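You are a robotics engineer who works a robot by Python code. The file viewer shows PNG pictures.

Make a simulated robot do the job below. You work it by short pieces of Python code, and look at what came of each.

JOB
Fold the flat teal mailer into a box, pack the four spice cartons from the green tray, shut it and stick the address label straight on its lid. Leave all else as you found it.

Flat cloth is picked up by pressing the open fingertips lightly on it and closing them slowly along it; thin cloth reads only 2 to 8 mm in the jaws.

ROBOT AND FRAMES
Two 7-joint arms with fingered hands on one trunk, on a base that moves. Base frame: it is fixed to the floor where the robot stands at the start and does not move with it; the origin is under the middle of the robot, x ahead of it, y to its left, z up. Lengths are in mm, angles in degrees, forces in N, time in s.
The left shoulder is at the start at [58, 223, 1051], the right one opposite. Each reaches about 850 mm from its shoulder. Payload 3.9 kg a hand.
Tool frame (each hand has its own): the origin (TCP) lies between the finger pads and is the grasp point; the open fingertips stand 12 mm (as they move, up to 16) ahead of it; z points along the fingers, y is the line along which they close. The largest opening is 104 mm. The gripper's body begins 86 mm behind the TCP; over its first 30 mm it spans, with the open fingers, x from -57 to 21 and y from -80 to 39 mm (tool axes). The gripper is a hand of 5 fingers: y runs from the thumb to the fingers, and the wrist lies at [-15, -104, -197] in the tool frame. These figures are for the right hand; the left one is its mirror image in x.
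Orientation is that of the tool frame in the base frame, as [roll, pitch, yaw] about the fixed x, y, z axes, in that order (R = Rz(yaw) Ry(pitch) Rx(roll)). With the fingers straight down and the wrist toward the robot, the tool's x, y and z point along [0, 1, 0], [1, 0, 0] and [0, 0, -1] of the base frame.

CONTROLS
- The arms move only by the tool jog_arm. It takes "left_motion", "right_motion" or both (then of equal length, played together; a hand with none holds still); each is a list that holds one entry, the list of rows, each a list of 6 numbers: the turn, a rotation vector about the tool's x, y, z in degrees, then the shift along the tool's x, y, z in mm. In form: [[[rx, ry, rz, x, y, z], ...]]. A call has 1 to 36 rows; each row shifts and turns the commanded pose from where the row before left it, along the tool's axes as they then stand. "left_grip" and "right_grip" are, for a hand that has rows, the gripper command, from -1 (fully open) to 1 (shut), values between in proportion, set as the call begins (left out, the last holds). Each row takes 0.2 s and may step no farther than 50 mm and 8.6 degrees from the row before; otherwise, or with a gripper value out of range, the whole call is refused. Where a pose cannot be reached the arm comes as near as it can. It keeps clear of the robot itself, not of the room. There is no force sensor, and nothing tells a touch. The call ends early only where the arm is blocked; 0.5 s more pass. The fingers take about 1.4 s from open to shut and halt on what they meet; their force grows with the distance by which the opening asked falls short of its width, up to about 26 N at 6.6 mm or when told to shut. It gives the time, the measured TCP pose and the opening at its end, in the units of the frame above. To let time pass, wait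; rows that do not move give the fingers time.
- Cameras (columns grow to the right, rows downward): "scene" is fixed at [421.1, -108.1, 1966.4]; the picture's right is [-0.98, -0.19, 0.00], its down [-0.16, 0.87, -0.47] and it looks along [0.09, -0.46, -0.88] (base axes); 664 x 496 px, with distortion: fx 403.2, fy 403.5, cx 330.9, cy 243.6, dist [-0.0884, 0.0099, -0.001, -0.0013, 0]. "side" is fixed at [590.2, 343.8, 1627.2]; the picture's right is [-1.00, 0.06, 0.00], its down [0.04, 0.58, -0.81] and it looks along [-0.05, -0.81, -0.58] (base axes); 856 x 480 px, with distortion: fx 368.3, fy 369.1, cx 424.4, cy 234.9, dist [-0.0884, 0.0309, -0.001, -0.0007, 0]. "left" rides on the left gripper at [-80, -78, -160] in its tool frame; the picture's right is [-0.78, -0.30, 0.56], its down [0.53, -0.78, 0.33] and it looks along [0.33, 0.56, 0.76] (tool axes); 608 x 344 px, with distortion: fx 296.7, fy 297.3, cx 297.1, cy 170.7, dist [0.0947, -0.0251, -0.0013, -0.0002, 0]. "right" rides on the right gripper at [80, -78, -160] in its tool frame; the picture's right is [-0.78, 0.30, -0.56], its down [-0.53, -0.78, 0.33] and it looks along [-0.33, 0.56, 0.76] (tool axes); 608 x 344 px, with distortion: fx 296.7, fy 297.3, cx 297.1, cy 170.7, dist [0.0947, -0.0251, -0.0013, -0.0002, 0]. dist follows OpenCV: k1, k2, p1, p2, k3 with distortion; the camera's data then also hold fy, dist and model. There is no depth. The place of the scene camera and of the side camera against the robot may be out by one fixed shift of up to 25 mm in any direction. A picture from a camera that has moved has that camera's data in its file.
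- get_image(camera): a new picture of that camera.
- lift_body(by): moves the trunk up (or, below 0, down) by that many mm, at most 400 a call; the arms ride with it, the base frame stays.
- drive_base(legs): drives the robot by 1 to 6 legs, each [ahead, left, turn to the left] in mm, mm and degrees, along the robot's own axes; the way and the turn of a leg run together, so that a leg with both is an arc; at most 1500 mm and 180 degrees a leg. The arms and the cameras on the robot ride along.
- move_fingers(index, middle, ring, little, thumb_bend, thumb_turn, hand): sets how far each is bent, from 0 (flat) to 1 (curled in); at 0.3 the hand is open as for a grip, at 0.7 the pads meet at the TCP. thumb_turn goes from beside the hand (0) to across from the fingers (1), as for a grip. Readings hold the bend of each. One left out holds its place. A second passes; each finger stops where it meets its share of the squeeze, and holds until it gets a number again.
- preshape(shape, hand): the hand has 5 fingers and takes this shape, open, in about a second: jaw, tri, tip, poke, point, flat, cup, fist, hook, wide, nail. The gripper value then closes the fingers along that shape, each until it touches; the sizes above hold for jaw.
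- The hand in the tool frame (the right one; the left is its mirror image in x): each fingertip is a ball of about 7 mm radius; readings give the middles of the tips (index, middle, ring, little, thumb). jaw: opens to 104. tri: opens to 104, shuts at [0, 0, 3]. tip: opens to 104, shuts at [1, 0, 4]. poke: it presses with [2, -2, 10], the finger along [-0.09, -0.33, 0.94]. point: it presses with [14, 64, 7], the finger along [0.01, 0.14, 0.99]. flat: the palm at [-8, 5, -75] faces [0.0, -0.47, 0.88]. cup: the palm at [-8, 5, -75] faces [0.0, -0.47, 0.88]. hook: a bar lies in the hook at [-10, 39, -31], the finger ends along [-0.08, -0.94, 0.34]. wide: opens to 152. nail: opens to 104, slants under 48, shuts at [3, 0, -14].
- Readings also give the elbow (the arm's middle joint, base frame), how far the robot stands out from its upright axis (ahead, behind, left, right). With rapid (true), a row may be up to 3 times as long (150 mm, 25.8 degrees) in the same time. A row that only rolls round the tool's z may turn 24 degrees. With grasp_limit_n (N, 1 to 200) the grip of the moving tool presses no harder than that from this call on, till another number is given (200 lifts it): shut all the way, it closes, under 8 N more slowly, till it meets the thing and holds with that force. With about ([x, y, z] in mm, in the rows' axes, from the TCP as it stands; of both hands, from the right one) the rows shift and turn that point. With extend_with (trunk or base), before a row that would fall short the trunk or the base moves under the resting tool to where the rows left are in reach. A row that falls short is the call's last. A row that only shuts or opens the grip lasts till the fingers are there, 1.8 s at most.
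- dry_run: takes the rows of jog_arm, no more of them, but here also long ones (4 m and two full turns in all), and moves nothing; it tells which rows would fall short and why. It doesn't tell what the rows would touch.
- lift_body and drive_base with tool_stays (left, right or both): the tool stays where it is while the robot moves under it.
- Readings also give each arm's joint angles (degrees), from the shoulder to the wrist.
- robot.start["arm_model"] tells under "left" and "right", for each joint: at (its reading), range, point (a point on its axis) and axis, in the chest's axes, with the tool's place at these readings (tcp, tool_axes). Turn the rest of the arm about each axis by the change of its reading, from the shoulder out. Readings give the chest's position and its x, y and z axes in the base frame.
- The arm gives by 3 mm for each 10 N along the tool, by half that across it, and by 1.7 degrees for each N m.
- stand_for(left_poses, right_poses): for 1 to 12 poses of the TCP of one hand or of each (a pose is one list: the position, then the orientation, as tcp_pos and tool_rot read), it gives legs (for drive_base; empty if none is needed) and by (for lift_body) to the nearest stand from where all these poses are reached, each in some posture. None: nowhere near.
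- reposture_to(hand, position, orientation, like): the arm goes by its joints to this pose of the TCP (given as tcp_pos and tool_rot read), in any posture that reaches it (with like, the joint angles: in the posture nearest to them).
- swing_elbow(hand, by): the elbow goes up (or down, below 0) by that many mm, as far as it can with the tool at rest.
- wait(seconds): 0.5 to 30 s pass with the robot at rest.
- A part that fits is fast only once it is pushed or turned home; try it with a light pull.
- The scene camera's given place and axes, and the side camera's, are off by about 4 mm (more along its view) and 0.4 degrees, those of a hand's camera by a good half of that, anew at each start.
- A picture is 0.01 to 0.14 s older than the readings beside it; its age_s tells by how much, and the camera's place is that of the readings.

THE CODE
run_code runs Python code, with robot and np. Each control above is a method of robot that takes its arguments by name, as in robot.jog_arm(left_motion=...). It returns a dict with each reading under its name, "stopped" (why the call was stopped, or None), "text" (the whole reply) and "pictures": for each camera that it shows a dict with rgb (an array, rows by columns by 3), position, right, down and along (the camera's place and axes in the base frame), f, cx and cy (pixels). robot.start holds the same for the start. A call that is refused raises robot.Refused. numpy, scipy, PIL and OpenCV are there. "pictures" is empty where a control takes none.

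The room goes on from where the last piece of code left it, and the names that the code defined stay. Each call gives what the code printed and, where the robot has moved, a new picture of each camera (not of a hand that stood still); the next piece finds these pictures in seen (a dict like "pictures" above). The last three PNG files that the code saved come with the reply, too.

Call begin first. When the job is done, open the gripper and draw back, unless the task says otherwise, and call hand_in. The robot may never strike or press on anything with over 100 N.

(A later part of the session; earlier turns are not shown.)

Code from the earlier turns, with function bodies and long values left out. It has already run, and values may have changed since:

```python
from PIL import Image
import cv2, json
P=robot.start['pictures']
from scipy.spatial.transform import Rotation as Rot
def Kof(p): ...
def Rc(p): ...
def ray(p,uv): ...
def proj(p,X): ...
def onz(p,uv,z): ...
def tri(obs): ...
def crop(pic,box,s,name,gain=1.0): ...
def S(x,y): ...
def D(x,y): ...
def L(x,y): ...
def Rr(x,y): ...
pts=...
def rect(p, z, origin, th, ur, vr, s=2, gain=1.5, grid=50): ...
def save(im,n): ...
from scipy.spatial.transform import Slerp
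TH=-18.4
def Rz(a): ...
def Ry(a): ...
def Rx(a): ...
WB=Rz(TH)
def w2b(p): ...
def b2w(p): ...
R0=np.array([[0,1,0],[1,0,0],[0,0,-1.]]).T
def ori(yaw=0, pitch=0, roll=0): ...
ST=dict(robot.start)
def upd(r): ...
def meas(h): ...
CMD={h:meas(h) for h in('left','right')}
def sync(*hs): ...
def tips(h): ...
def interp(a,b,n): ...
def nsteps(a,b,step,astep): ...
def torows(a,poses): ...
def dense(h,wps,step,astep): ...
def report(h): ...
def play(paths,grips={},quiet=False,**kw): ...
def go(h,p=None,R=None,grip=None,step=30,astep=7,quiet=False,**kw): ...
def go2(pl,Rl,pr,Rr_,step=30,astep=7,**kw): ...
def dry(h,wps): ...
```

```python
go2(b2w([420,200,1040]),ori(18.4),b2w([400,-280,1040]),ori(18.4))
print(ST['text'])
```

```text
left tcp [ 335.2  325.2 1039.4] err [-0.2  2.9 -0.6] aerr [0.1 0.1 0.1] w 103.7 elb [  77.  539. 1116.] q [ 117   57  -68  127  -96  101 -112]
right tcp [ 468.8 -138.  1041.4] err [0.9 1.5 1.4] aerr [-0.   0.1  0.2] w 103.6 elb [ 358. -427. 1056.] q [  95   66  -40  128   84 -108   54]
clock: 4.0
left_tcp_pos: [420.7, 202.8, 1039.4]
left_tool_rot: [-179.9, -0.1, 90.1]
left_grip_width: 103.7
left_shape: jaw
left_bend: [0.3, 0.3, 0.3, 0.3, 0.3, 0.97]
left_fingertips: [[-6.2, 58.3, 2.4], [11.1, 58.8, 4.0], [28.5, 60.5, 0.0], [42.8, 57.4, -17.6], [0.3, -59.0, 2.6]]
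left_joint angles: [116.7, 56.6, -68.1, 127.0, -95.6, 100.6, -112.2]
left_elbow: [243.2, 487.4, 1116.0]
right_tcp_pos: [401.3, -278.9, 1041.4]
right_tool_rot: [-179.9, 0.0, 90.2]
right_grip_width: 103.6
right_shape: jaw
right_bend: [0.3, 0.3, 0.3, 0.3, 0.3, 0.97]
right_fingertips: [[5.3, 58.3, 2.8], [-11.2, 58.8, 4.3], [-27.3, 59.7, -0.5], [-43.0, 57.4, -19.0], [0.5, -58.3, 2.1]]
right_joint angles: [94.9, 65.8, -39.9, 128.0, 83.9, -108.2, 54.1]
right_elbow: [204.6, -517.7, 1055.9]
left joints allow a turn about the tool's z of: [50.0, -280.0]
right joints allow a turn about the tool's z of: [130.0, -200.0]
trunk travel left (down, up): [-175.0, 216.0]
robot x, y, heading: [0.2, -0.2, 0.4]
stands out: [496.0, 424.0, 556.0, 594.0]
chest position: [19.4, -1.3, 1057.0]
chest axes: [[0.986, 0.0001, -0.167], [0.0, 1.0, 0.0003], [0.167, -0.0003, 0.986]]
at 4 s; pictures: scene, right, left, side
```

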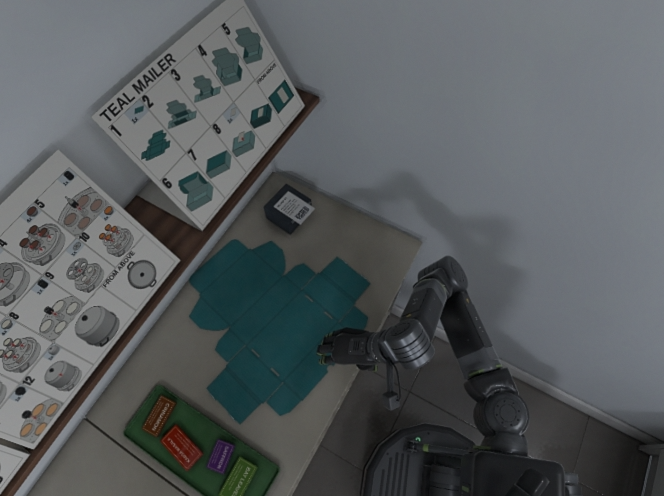

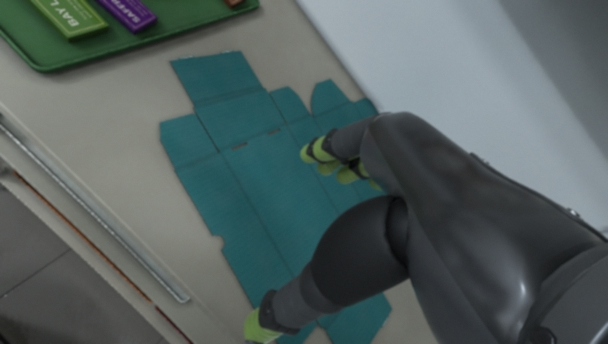

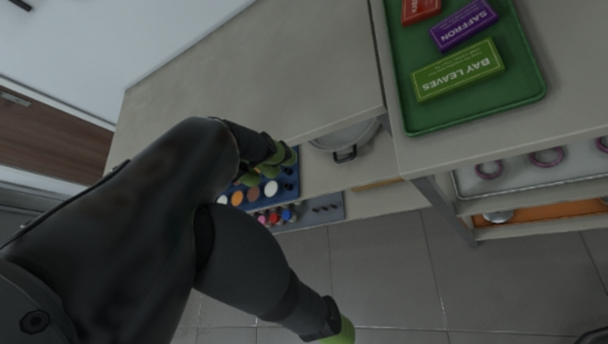

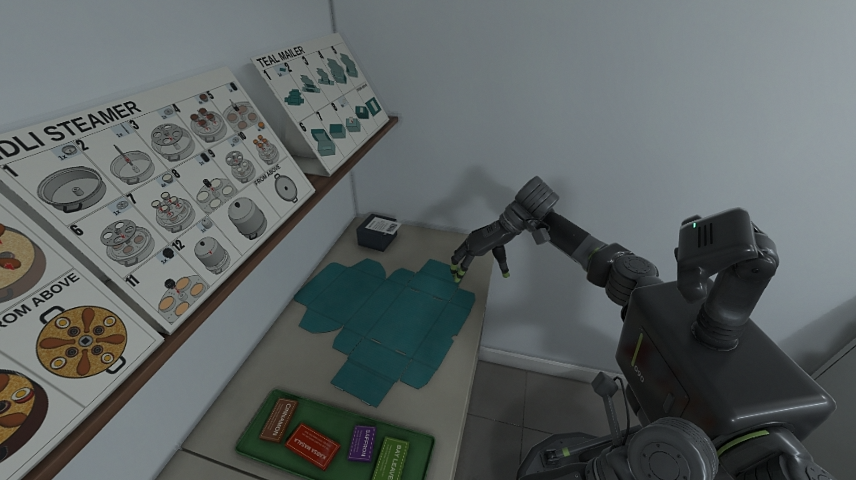

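```python
def pic(c):
    r=robot.get_image(camera=c); return r['pictures'][c]
def setgrip(h,g,**kw):
    return play({h:[CMD[h]]},{h:g},True,**kw)
ims=[]
upd(robot.preshape(shape='nail',hand='right'))
print(ST['text'])
for g in (-1,-0.3,0.1,0.4,0.7,1):
    setgrip('right',g)
    print(g,ST['right_grip_width'],ST['right_bend'],ST['right_fingertips'])
    p=pic('right'); ims.append(cv2.resize(p['rgb'][100:344,180:460],None,fx=1.8,fy=1.8,interpolation=cv2.INTER_CUBIC))
save(np.vstack([np.hstack(ims[:3]),np.hstack(ims[3:])]),'a.png')
```

```text
clock: 4.8
left_tcp_pos: [421.2, 203.1, 1039.2]
left_tool_rot: [-179.9, -0.1, 90.1]
left_grip_width: 103.7
left_shape: jaw
left_bend: [0.3, 0.3, 0.3, 0.3, 0.3, 0.97]
left_fingertips: [[-6.2, 58.3, 2.4], [11.1, 58.8, 4.0], [28.5, 60.5, 0.0], [42.8, 57.4, -17.6], [0.3, -59.0, 2.6]]
left_joint angles: [116.7, 56.7, -68.1, 127.0, -95.7, 100.5, -112.3]
left_elbow: [243.2, 487.4, 1116.0]
right_tcp_pos: [401.3, -278.9, 1041.4]
right_tool_rot: [-179.9, 0.1, 90.1]
right_grip_width: 97.5
right_shape: nail
right_bend: [0.31, 0.92, 0.94, 0.92, 0.33, 0.97]
right_fingertips: [[-0.4, 58.3, 1.9], [-8.5, -3.7, -45.4], [-25.1, -6.4, -52.9], [-35.8, -8.7, -55.3], [0.5, -58.3, 2.1]]
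right_joint angles: [94.9, 65.8, -39.9, 128.0, 83.9, -108.2, 54.1]
right_elbow: [204.6, -517.7, 1055.9]
trunk travel left (down, up): [-175.0, 216.0]
robot x, y, heading: [0.2, -0.2, 0.4]
stands out: [497.0, 424.0, 557.0, 594.0]
chest position: [19.4, -1.2, 1057.0]
chest axes: [[0.986, 0.0001, -0.167], [0.0, 1.0, 0.0003], [0.167, -0.0003, 0.986]]
-1 97.5 [0.31, 0.93, 0.95, 0.95, 0.3, 0.97] [[-0.4, 58.3, 1.9], [-9.4, -4.2, -47.1], [-25.3, -7.1, -55.3], [-35.8, -8.8, -60.8], [-0.2, -59.9, 2.0]]
-0.3 68.7 [0.45, 0.93, 0.95, 0.96, 0.41, 1.0] [[-0.2, 40.1, -0.2], [-9.4, -4.2, -47.1], [-25.5, -7.3, -55.7], [-36.5, -9.1, -61.5], [-0.2, -42.3, 0.1]]
0.1 48.0 [0.61, 0.93, 0.95, 0.96, 0.39, 1.0] [[0.7, 30.2, -14.5], [-9.4, -4.2, -47.1], [-25.5, -7.3, -55.7], [-35.9, -7.6, -62.7], [0.8, -30.5, -14.0]]
0.4 29.0 [0.71, 0.94, 0.96, 0.97, 0.5, 1.0] [[1.8, 20.0, -13.9], [-9.0, -4.2, -47.9], [-25.5, -7.3, -55.7], [-35.9, -7.6, -62.7], [1.8, -22.9, -15.3]]
0.7 15.2 [0.74, 0.94, 0.95, 0.97, 0.5, 1.0] [[3.7, 13.2, -15.7], [-9.0, -4.2, -47.9], [-25.5, -7.3, -55.7], [-35.9, -7.6, -62.7], [2.5, -15.3, -16.1]]
1 0.0 [0.76, 0.93, 0.95, 0.96, 0.51, 1.0] [[3.7, 4.1, -13.0], [-9.0, -4.2, -47.9], [-25.5, -7.3, -55.7], [-37.8, -8.6, -62.4], [2.8, -6.9, -14.8]]
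at 12 s; pictures: scene, right, side, a.png
```

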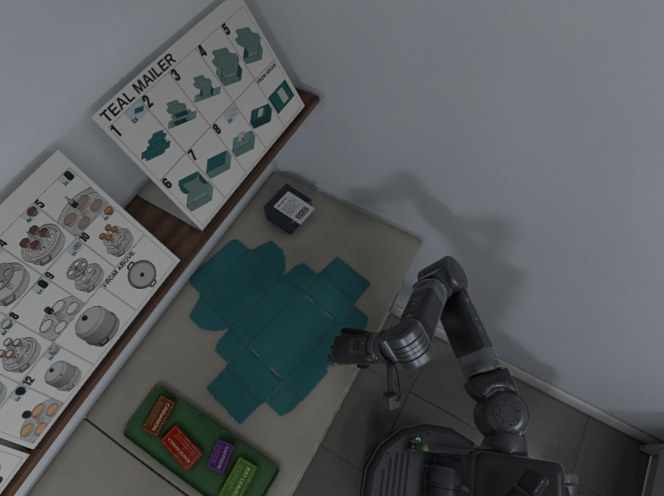

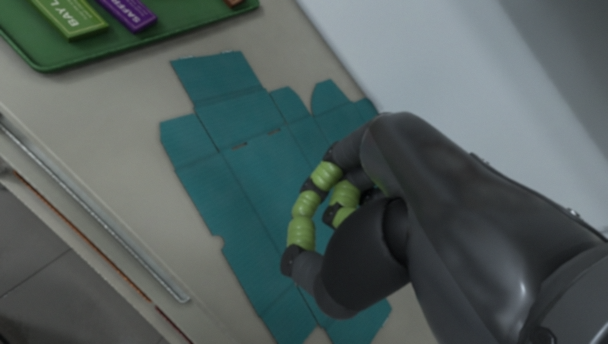

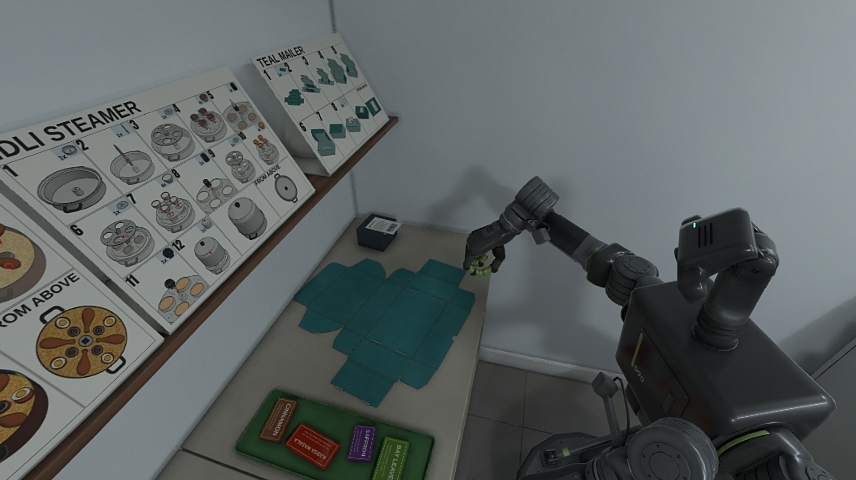

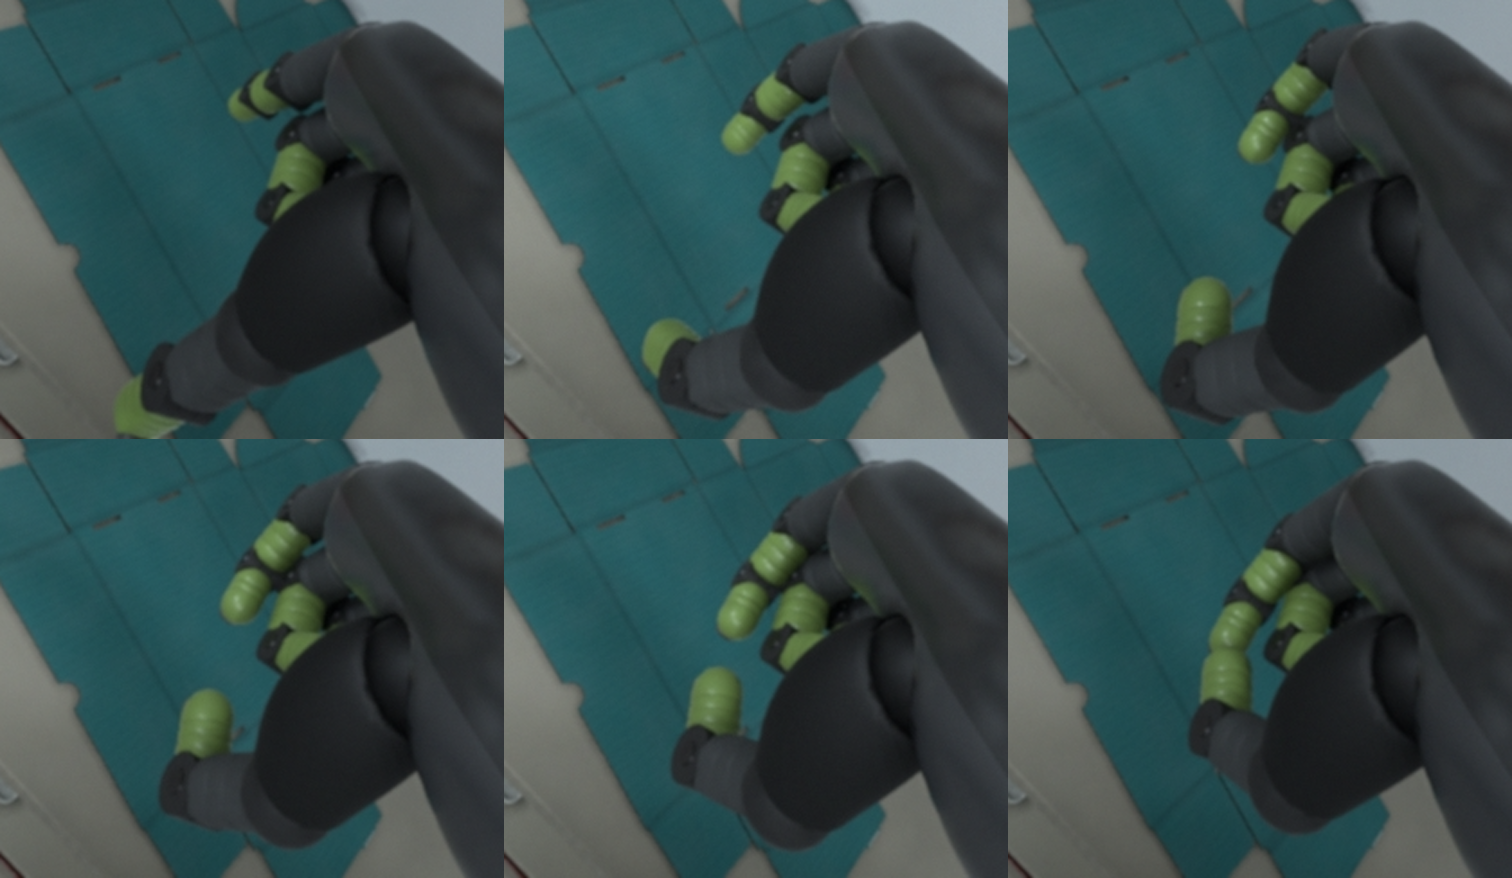

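```python
AM=robot.start['arm_model']
def chest():
    return np.array(ST['chest position'],float),np.array(ST['chest axes'],float).T
def fk(h,q,ch=None):
    m=AM[h];cp,cR=ch or chest()
    R=np.eye(3);t=np.zeros(3);pts=[];axs=[]
    for i in range(7):
        a=np.array(m['axis'][i]);a=a/np.linalg.norm(a);p=np.array(m['point'][i])
        pts.append(R@p+t);axs.append(R@a)
        Ri=Rot.from_rotvec(a*np.radians(q[i]-m['at'][i])).as_matrix()
        t=R@(p-Ri@p)+t;R=R@Ri
    tcp=R@np.array(m['tcp'])+t;Rt=R@np.array(m['tool_axes']).T
    f=lambda x:b2w(cp+cR@x)
    return f(tcp),WB.T@cR@Rt,np.array([f(x) for x in pts]),np.array([WB.T@cR@a for a in axs])
for h in('left','right'):
    p,R,pts,_=fk(h,ST[h+'_joint angles']);print(p,meas(h)[0],pts)
Rr1=ori(18.4+45);pr=b2w([560,-120,1040])
Rl1=ori(18.4-29,54)
pl=pr-Rl1@np.array([-150,47,11.])
print(pl)
dry('right',[(pr,Rr1)]);dry('left',[(pl,Rl1)])
```

```text
[ 334.6  327.4 1039.2] [ 335.6  325.9 1039.2] [[   7.   165.3 1050.7]
 [ -15.   231.2 1050.5]
 [   8.   325.5 1066.2]
 [  76.9  539.8 1114.6]
 [ 134.9  474.  1160.1]
 [ 230.7  308.8 1236.5]
 [ 262.1  319.2 1192.5]]
[ 469.6 -137.8 1042.7] [ 468.9 -137.9 1041.4] [[ 103.9 -126.1 1051.2]
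 [ 125.9 -192.1 1051.4]
 [ 192.3 -264.5 1048.2]
 [ 357.7 -424.3 1055.2]
 [ 375.1 -351.8 1120. ]
 [ 375.3 -184.8 1240. ]
 [ 406.7 -174.4 1196. ]]
[ 560.9  217.1 1008.4]
every row is in reach
right fingertips at the last pose, as now bent (base frame): [[562.0, -115.0, 1055.0], [566.0, -130.0, 1090.0], [575.0, -144.0, 1098.0], [583.0, -153.0, 1104.0], [556.0, -125.0, 1057.0]]
every row is in reach
left fingertips at the last pose, as now bent (base frame): [[630.0, 9.0, 1054.0], [640.0, 23.0, 1054.0], [646.0, 39.0, 1057.0], [638.0, 60.0, 1066.0], [572.0, 48.0, 960.0]]
at 12 s; pictures: scene, side
```

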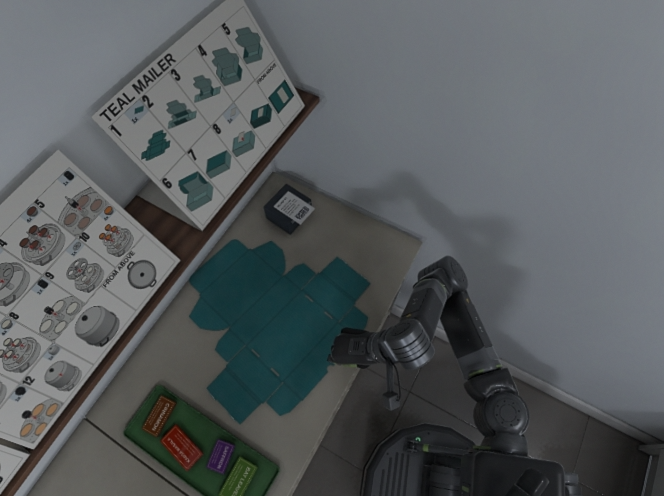

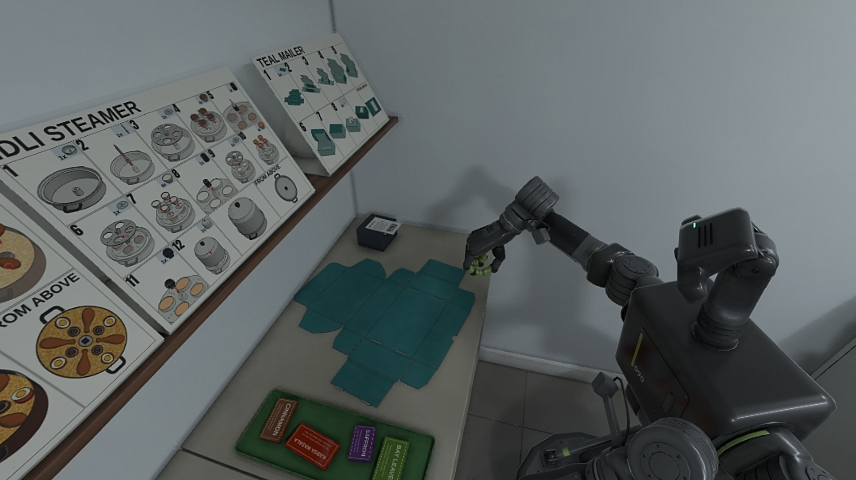

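```python
go('right',pr,Rr1);go('left',pl,Rl1)
setgrip('right',0.1)
p=pic('left');N1=p
def drawtips(p,h,im=None,s=1,off=(0,0)):
    im=p['rgb'].copy() if im is None else im
    for X in tips(h):
        uv=proj(p,w2b(X))[0]
        cv2.drawMarker(im,(int((uv[0]+.5-off[0])*s),int((uv[1]+.5-off[1])*s)),(255,0,0),cv2.MARKER_CROSS,7,1)
    return im
def view(p,X,half=80,s=4,gain=1.4,hands=(),marks=()):
    c=proj(p,w2b(X))[0];H,W_=p['rgb'].shape[:2]
    hx,hy=(half,half) if np.isscalar(half) else half
    x0=int(np.clip(c[0]-hx,0,max(0,W_-2*hx)));y0=int(np.clip(c[1]-hy,0,max(0,H-2*hy)))
    a=p['rgb'][y0:y0+2*hy,x0:x0+2*hx]
    a=np.clip(cv2.resize(a,None,fx=s,fy=s,interpolation=cv2.INTER_CUBIC)*float(gain),0,255).astype(np.uint8)
    for h in hands: drawtips(p,h,a,s,(x0,y0))
    for M in marks:
        uv=proj(p,w2b(M))[0]
        cv2.drawMarker(a,(int((uv[0]+.5-x0)*s),int((uv[1]+.5-y0)*s)),(255,255,0),cv2.MARKER_CROSS,7,1)
    print('view origin',x0,y0,'scale',s)
    return a
save(view(p,meas('right')[0]+[0,0,30],(130,100),5,1.3,['right']),'a.png')
print(ST['right_fingertips'])
```

```text
right tcp [ 569.8   62.9 1041.6] err [ 0.5 -0.   1.6] aerr [ 0.   0.1 -0.3] w 0.0 elb [ 445. -263. 1056.] q [ 98  33 -52  89  82 -91   8]
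left tcp [ 558.8  220.7 1007.6] err [-2.1  3.6 -0.8] aerr [-0.1  0.1  0.1] w 103.7 elb [157. 419. 844.] q [  54   24  -34  118 -164   50 -150]
view origin 339 0 scale 5
[[0.5, 30.8, -13.8], [-9.2, -4.1, -46.7], [-25.2, -6.2, -55.3], [-37.7, -7.9, -62.4], [0.6, -31.7, -13.9]]
at 19 s; pictures: scene, right, left, side, a.png
```

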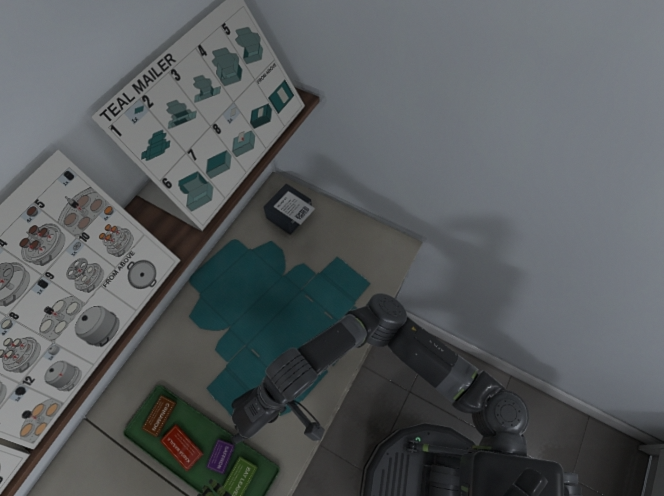

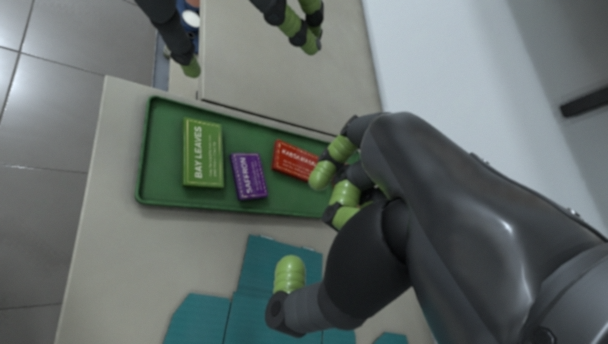

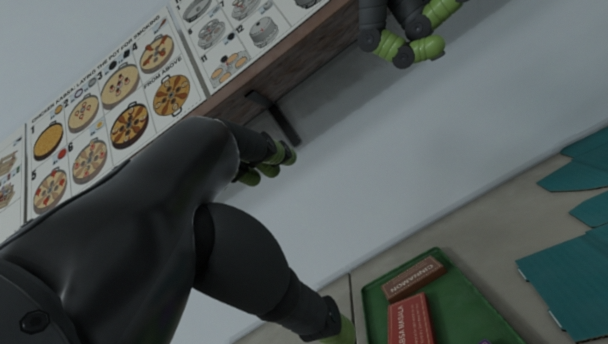

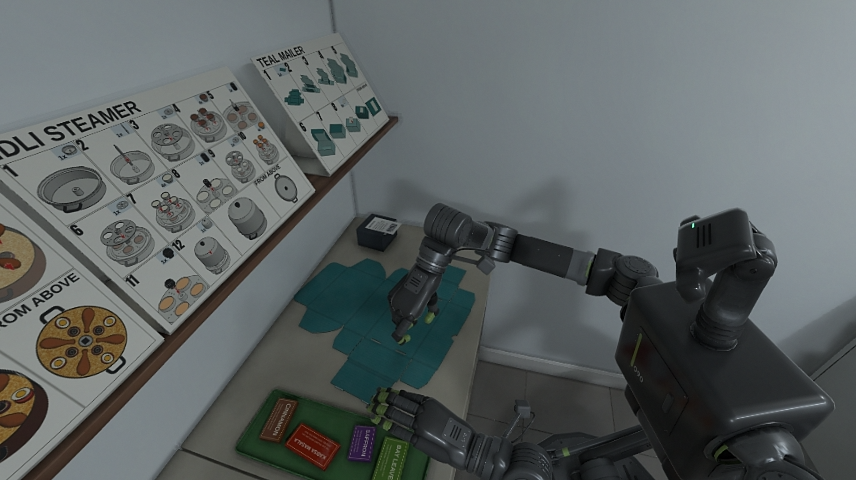

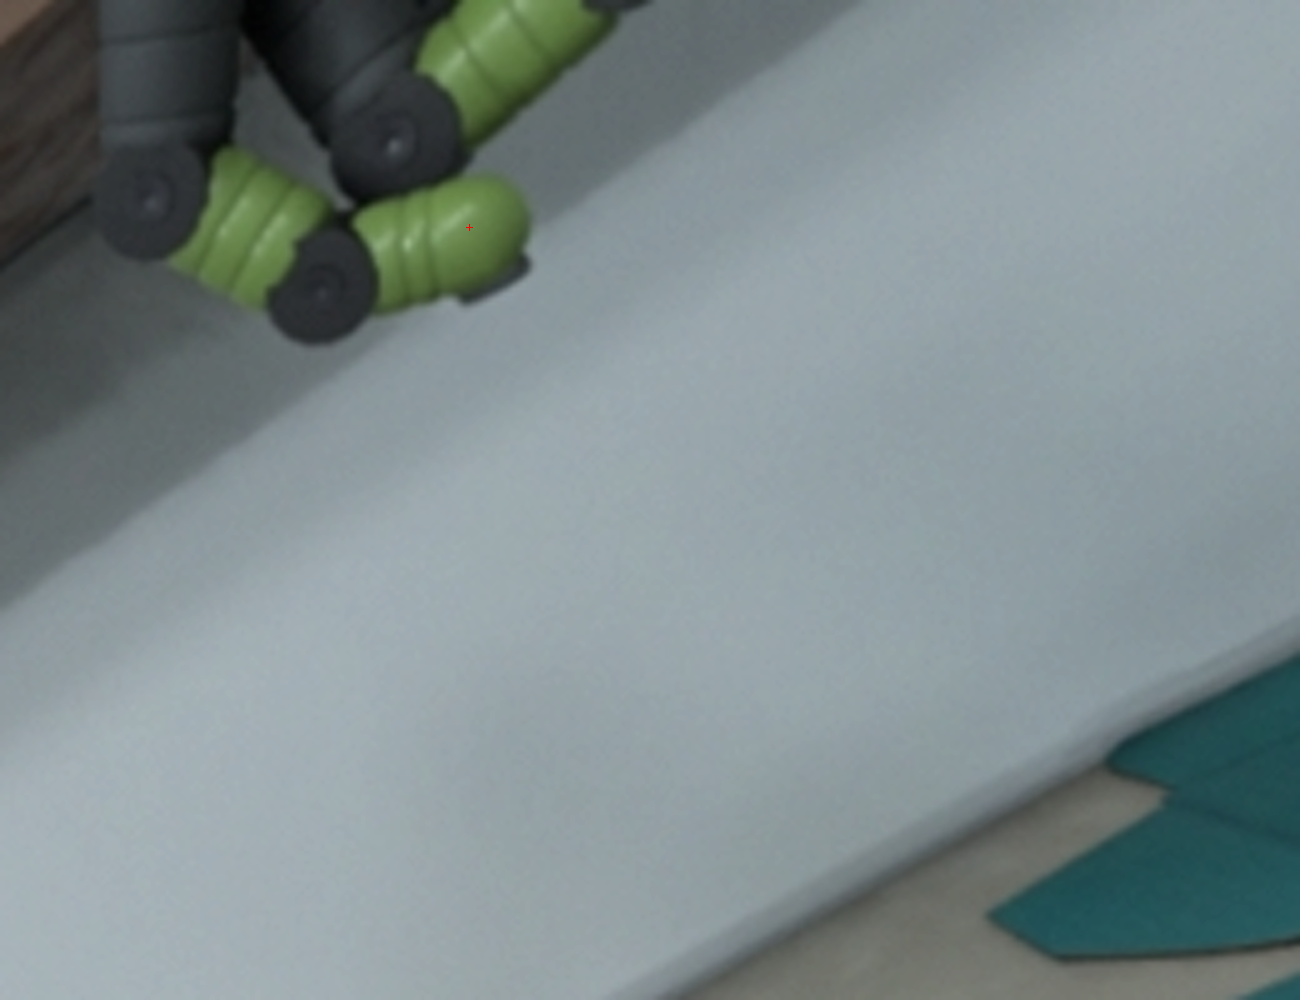

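```python
def planeview(p,O,ex,ey,xr,yr,s=3,gain=1.4,grid=20,lab=True):
    # O,ex,ey in work frame; image right=+ex, image up=+ey
    xs=np.arange(xr[0],xr[1],1/s);ys=np.arange(yr[1],yr[0],-1/s)
    Xg,Yg=np.meshgrid(xs,ys)
    X=w2b((np.array(O,float)+Xg[...,None]*np.array(ex,float)+Yg[...,None]*np.array(ey,float)).reshape(-1,3))
    cc=(X-np.array(p['position']))@Rc(p).T
    x=cc[:,0]/cc[:,2];y=cc[:,1]/cc[:,2];r2=x*x+y*y;k1,k2,p1,p2,k3=p['dist']
    f=1+k1*r2+k2*r2*r2
    xd=x*f+2*p1*x*y+p2*(r2+2*x*x);yd=y*f+p1*(r2+2*y*y)+2*p2*x*y
    mx=(xd*p['f']+p['cx']);my=(yd*p['fy']+p['cy'])
    mx[(cc[:,2]<=1)|(r2>2.5)]=-10
    im=cv2.remap(p['rgb'],mx.reshape(Xg.shape).astype(np.float32),my.reshape(Xg.shape).astype(np.float32),cv2.INTER_CUBIC)
    im=np.clip(im*float(gain),0,255).astype(np.uint8)
    if grid:
        gx=range(int(np.ceil(xr[0]/grid)*grid),int(xr[1]),grid);gy=range(int(np.ceil(yr[0]/grid)*grid),int(yr[1])+1,grid)
        for a in gx:
            for b in gy: cv2.drawMarker(im,(int(round((a-xr[0])*s)),int(round((yr[1]-b)*s))),(255,255,0),cv2.MARKER_CROSS,5,1)
            if lab: cv2.putText(im,str(a),(int((a-xr[0])*s)-10,12),0,0.4,(255,255,0),1)
        for b in gy:
            if lab: cv2.putText(im,str(b),(2,int((yr[1]-b)*s)+4),0,0.4,(255,255,0),1)
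    return im
go('right',pr+[0,-5,-95],quiet=True)
def handview():
    p=pic('left');O,R=meas('right')
    return planeview(p,O,-R[:,1],-R[:,2],(-130,90),(-30,130),3.2,1.8)
ims=[handview()];print('nail',ST['right_fingertips'])
for sh in('point','poke','jaw','hook','flat'):
    upd(robot.preshape(shape=sh,hand='right'));upd(robot.wait(seconds=0.5))
    print(sh,ST['right_bend'],ST['right_fingertips']);ims.append(handview())
save(np.vstack([np.hstack(ims[0:2]),np.hstack(ims[2:4]),np.hstack(ims[4:6])]),'a.png')
```

```text
nail [[0.5, 30.8, -13.8], [-9.2, -4.1, -46.7], [-25.2, -6.2, -55.3], [-37.7, -7.9, -62.4], [0.6, -31.7, -13.9]]
point [0.29, 1.0, 1.0, 1.0, 0.98, 0.87] [[13.9, 63.6, -1.0], [-10.2, -7.5, -57.2], [-24.8, -10.4, -62.2], [-37.0, -10.3, -67.4], [17.4, 30.2, -27.3]]
poke [0.71, 0.93, 0.95, 0.96, 1.0, 1.0] [[3.6, -1.0, 2.7], [-8.7, -4.3, -46.3], [-25.3, -6.2, -55.3], [-36.8, -9.3, -61.3], [6.3, -2.7, -41.8]]
jaw [0.3, 0.3, 0.3, 0.3, 0.33, 0.97] [[6.3, 58.6, 3.3], [-11.9, 59.1, 3.8], [-27.6, 59.9, 0.0], [-42.9, 56.9, -19.3], [0.5, -58.8, 2.1]]
hook [0.59, 0.53, 0.58, 0.68, 0.75, 0.13] [[7.4, 33.2, -15.8], [-10.1, 37.5, -11.1], [-27.9, 30.6, -15.1], [-46.7, 21.4, -29.5], [50.1, 49.6, -42.1]]
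flat [0.0, 0.0, 0.0, 0.0, 0.7, 0.0] [[11.2, 95.8, -23.5], [-10.1, 105.2, -18.3], [-32.5, 97.4, -24.3], [-55.2, 76.4, -36.0], [41.0, 55.6, -46.9]]
at 29 s; pictures: scene, right, side, a.png
```

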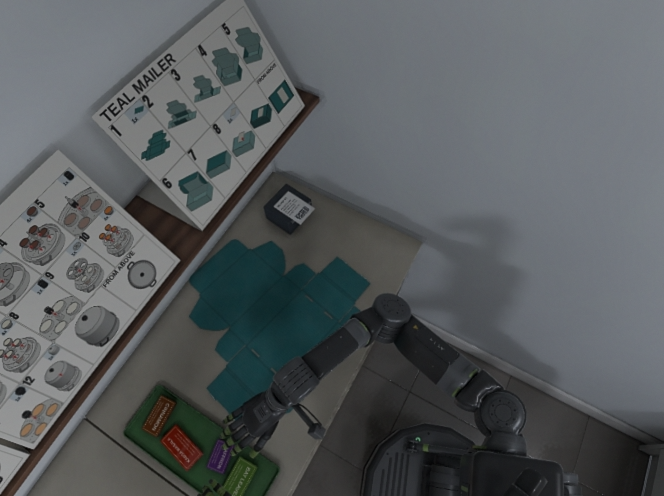

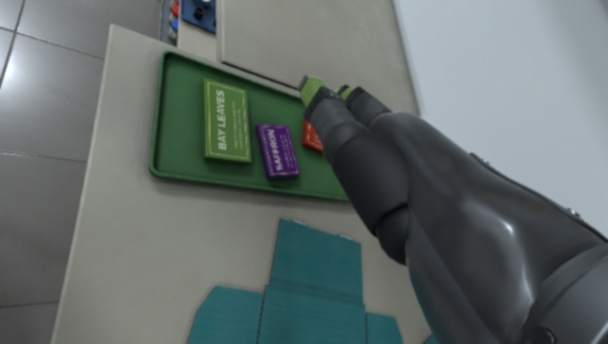

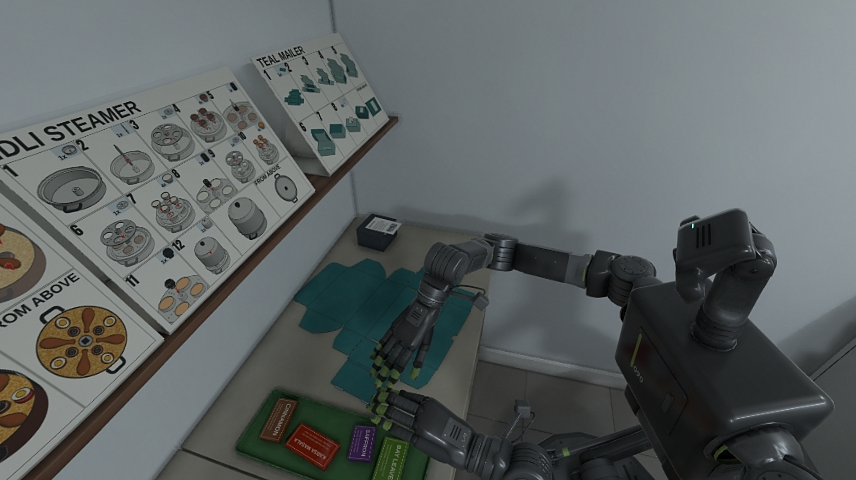

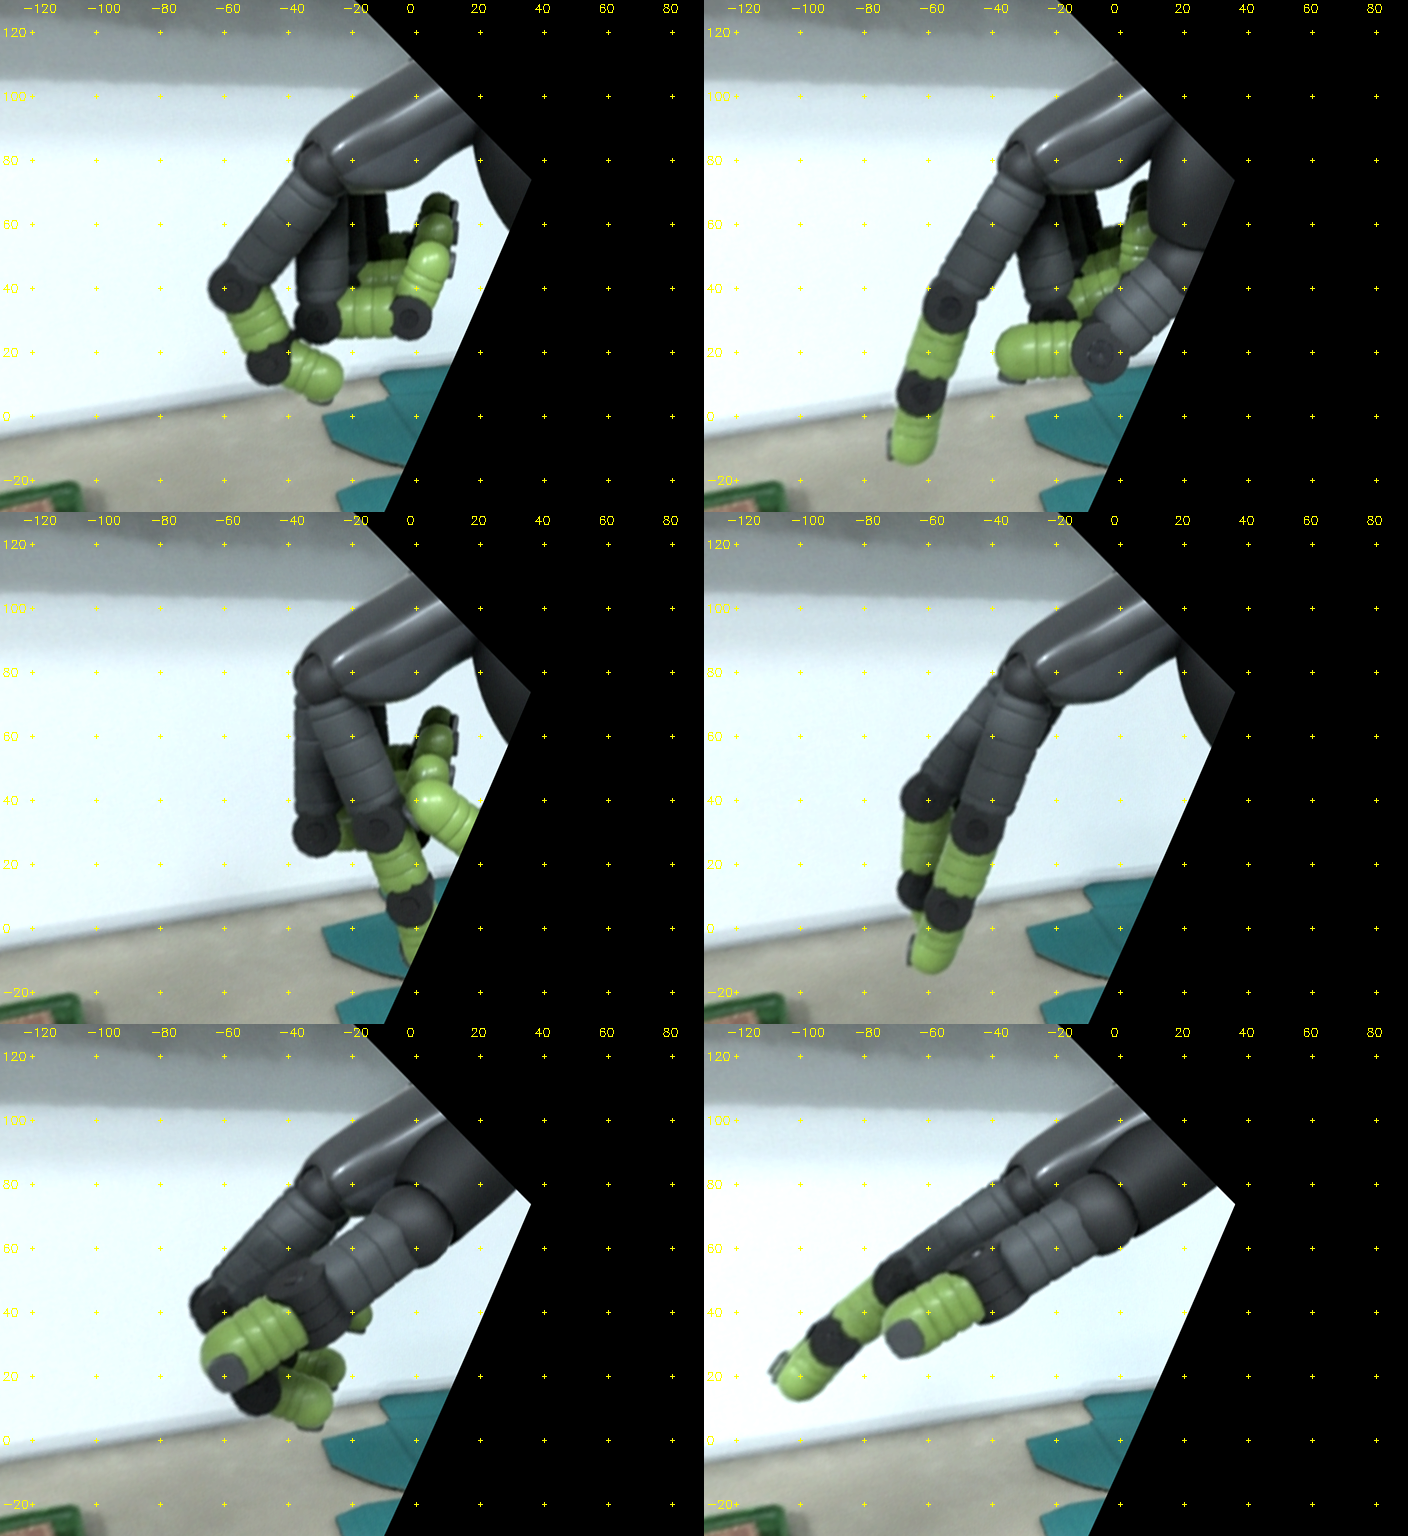

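```python
upd(robot.preshape(shape='jaw',hand='right'))
go2(b2w([480,230,1000]),ori(18.4-10,25),b2w([520,-200,1000]),ori(18.4+10,25))
r=upd(robot.lift_body(by=140));print(r['text'])
sync()
```

```text
left tcp [ 383.9  374.7 1000. ] err [1.1 5.  0. ] aerr [-0.2 -0.2 -0.5] w 103.7 elb [ 60. 520. 916.] q [  55   51  -14  137 -132   92 -142]
right tcp [ 559.   -27.6 1001.8] err [ 2.4 -1.9  1.8] aerr [ 0.  -0.  -0.1] w 95.9 elb [ 381. -392.  999.] q [ 79  58 -46 130  48 -80  52]
clock: 34.5
left_tcp_pos: [480.5, 234.1, 1139.0]
left_tool_rot: [154.9, 0.1, 79.5]
left_grip_width: 103.7
left_shape: jaw
left_bend: [0.3, 0.3, 0.3, 0.3, 0.3, 0.97]
left_fingertips: [[-6.2, 58.3, 2.4], [11.1, 58.8, 4.0], [28.5, 60.5, 0.0], [42.8, 57.4, -17.6], [0.3, -59.0, 2.6]]
left_joint angles: [60.6, 62.0, -37.4, 129.6, -131.2, 74.7, -133.9]
left_elbow: [166.1, 506.1, 1131.1]
right_tcp_pos: [521.6, -200.6, 1141.2]
right_tool_rot: [155.1, -0.1, 99.8]
right_grip_width: 95.9
right_shape: jaw
right_bend: [0.31, 0.3, 0.3, 0.33, 0.34, 0.97]
right_fingertips: [[6.4, 58.7, 1.3], [-11.6, 59.0, 3.9], [-28.4, 60.4, -0.1], [-41.9, 54.2, -16.5], [-0.5, -59.0, 1.4]]
right_joint angles: [60.1, 46.7, -34.4, 121.9, 41.1, -82.7, 40.5]
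right_elbow: [225.4, -451.2, 1093.1]
trunk travel left (down, up): [-315.0, 76.0]
robot x, y, heading: [0.2, -0.2, 0.4]
stands out: [590.0, 358.0, 585.0, 532.0]
chest position: [-22.7, 0.9, 1200.6]
chest axes: [[0.9997, 0.0, -0.023], [0.0, 1.0, -0.0003], [0.023, 0.0003, 0.9997]]
at 35 s; pictures: scene, right, left, side
```

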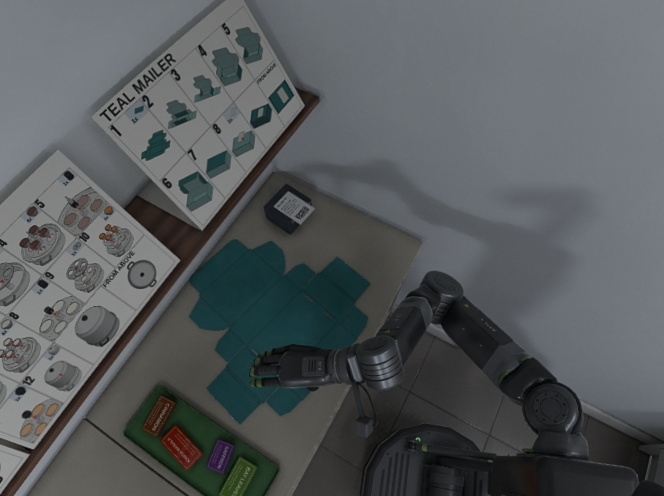

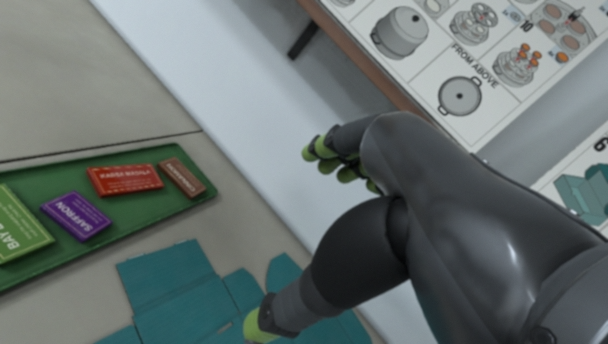

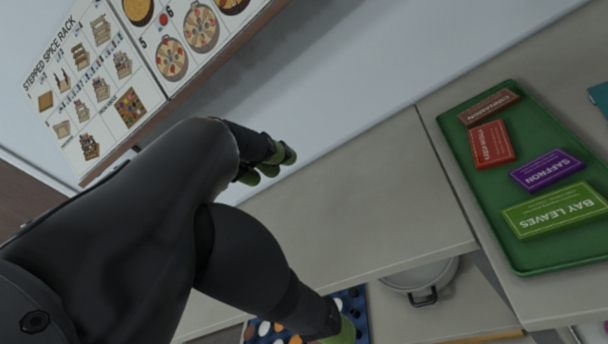

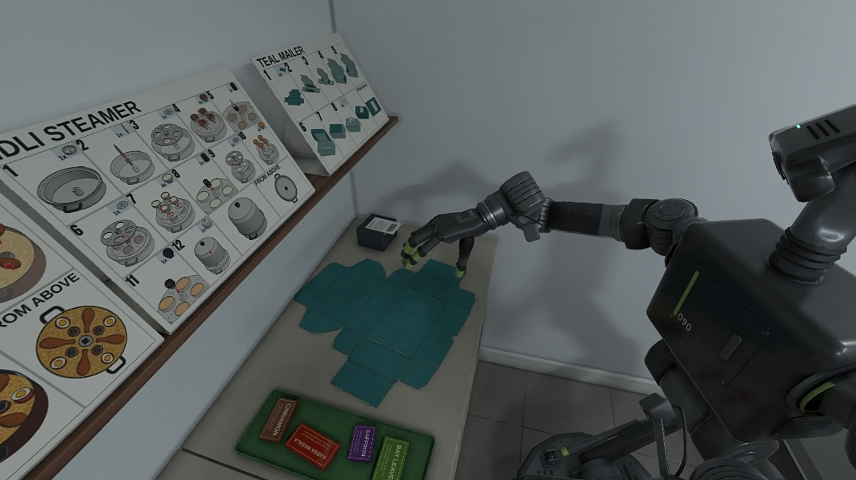

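```python
r=upd(robot.drive_base(legs=[[0,0,-18.8],[80,-60,0]]));print(r['text'])
sync()
for h in CMD: report(h)
```

```text
clock: 39.3
left_tcp_pos: [588.0, -21.3, 1139.2]
left_tool_rot: [155.2, 0.2, 60.9]
left_grip_width: 103.7
left_shape: jaw
left_bend: [0.3, 0.3, 0.3, 0.3, 0.3, 0.97]
left_fingertips: [[-6.2, 58.3, 2.4], [11.1, 58.8, 4.0], [28.5, 60.5, 0.0], [42.8, 57.4, -17.6], [0.3, -59.0, 2.6]]
left_joint angles: [61.1, 61.6, -37.4, 129.6, -131.2, 75.6, -133.5]
left_elbow: [376.4, 342.9, 1130.9]
right_tcp_pos: [484.1, -444.3, 1141.7]
right_tool_rot: [155.2, -0.1, 80.8]
right_grip_width: 95.9
right_shape: jaw
right_bend: [0.31, 0.3, 0.3, 0.33, 0.34, 0.97]
right_fingertips: [[6.4, 58.7, 1.3], [-11.6, 59.0, 3.9], [-28.4, 60.4, -0.1], [-41.9, 54.2, -16.5], [-0.5, -59.0, 1.4]]
right_joint angles: [60.3, 46.7, -34.4, 121.9, 41.2, -82.8, 40.5]
right_elbow: [118.6, -583.4, 1096.0]
trunk travel left (down, up): [-315.0, 76.0]
robot x, y, heading: [56.0, -80.9, -18.9]
stands out: [591.0, 357.0, 582.0, 533.0]
chest position: [35.7, -75.3, 1200.9]
chest axes: [[0.9446, -0.3274, -0.0247], [0.3275, 0.9448, 0.0008], [0.0231, -0.0088, 0.9997]]
left tcp [ 564.7  165.4 1139.2] err [0. 0. 0.] aerr [0. 0. 0.] w 103.7 elb [ 249.  444. 1131.] q [  61   62  -37  130 -131   76 -134]
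right tcp [ 599.6 -268.8 1141.7] err [0. 0. 0.] aerr [0. 0. 0.] w 95.9 elb [ 297. -516. 1096.] q [ 60  47 -34 122  41 -83  40]
at 39 s; pictures: scene, right, left, side
```

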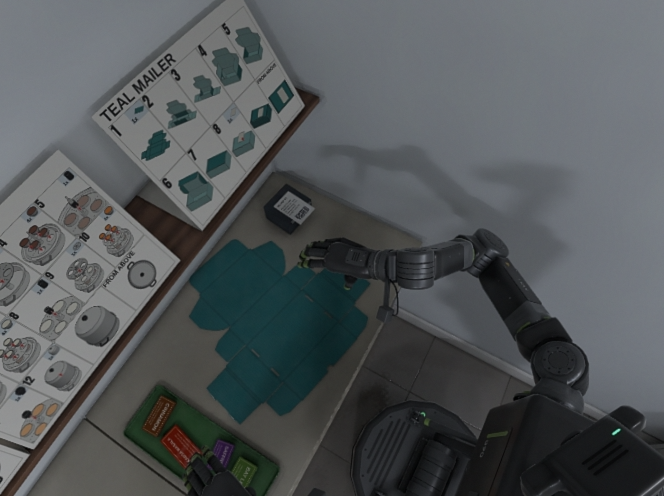

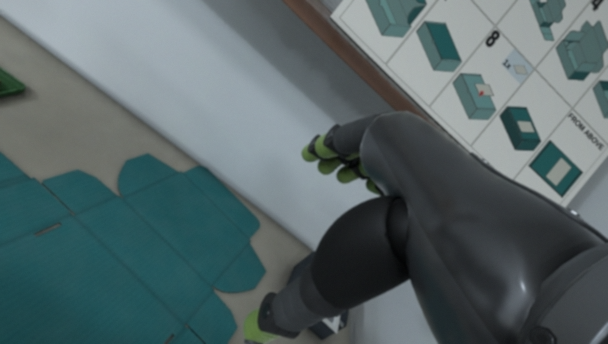

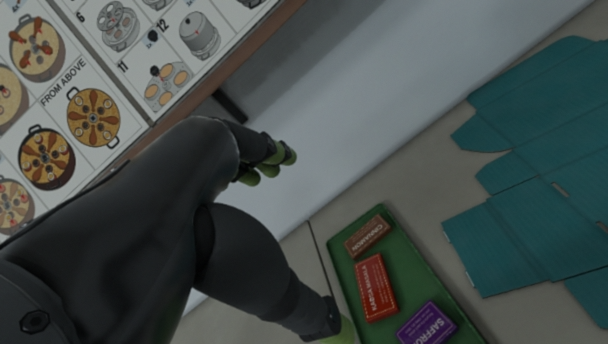

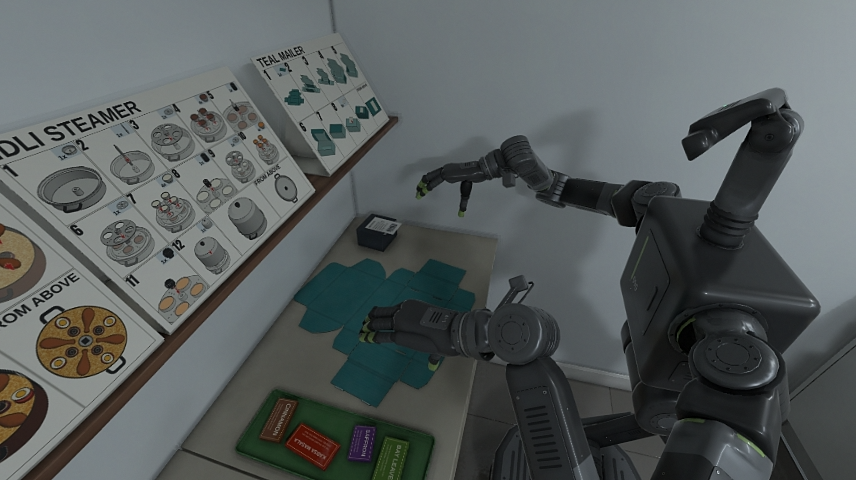

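```python
upd(robot.preshape(shape='point',hand='right'))
go('right',[690,-330,1300],ori(-22,58))
p=pic('right')
crop(p,(0,0,608,344),2.5,'a.png',1.3)
```

```text
right tcp [ 688.4 -331.4 1299.8] err [-1.6 -1.4 -0.2] aerr [-0.1 -0.3 -0. ] w 96.0 elb [ 353. -466. 1126.] q [ 73  36 -43 109  -6 -84  52]
at 46 s; pictures: scene, right, side, a.png
```

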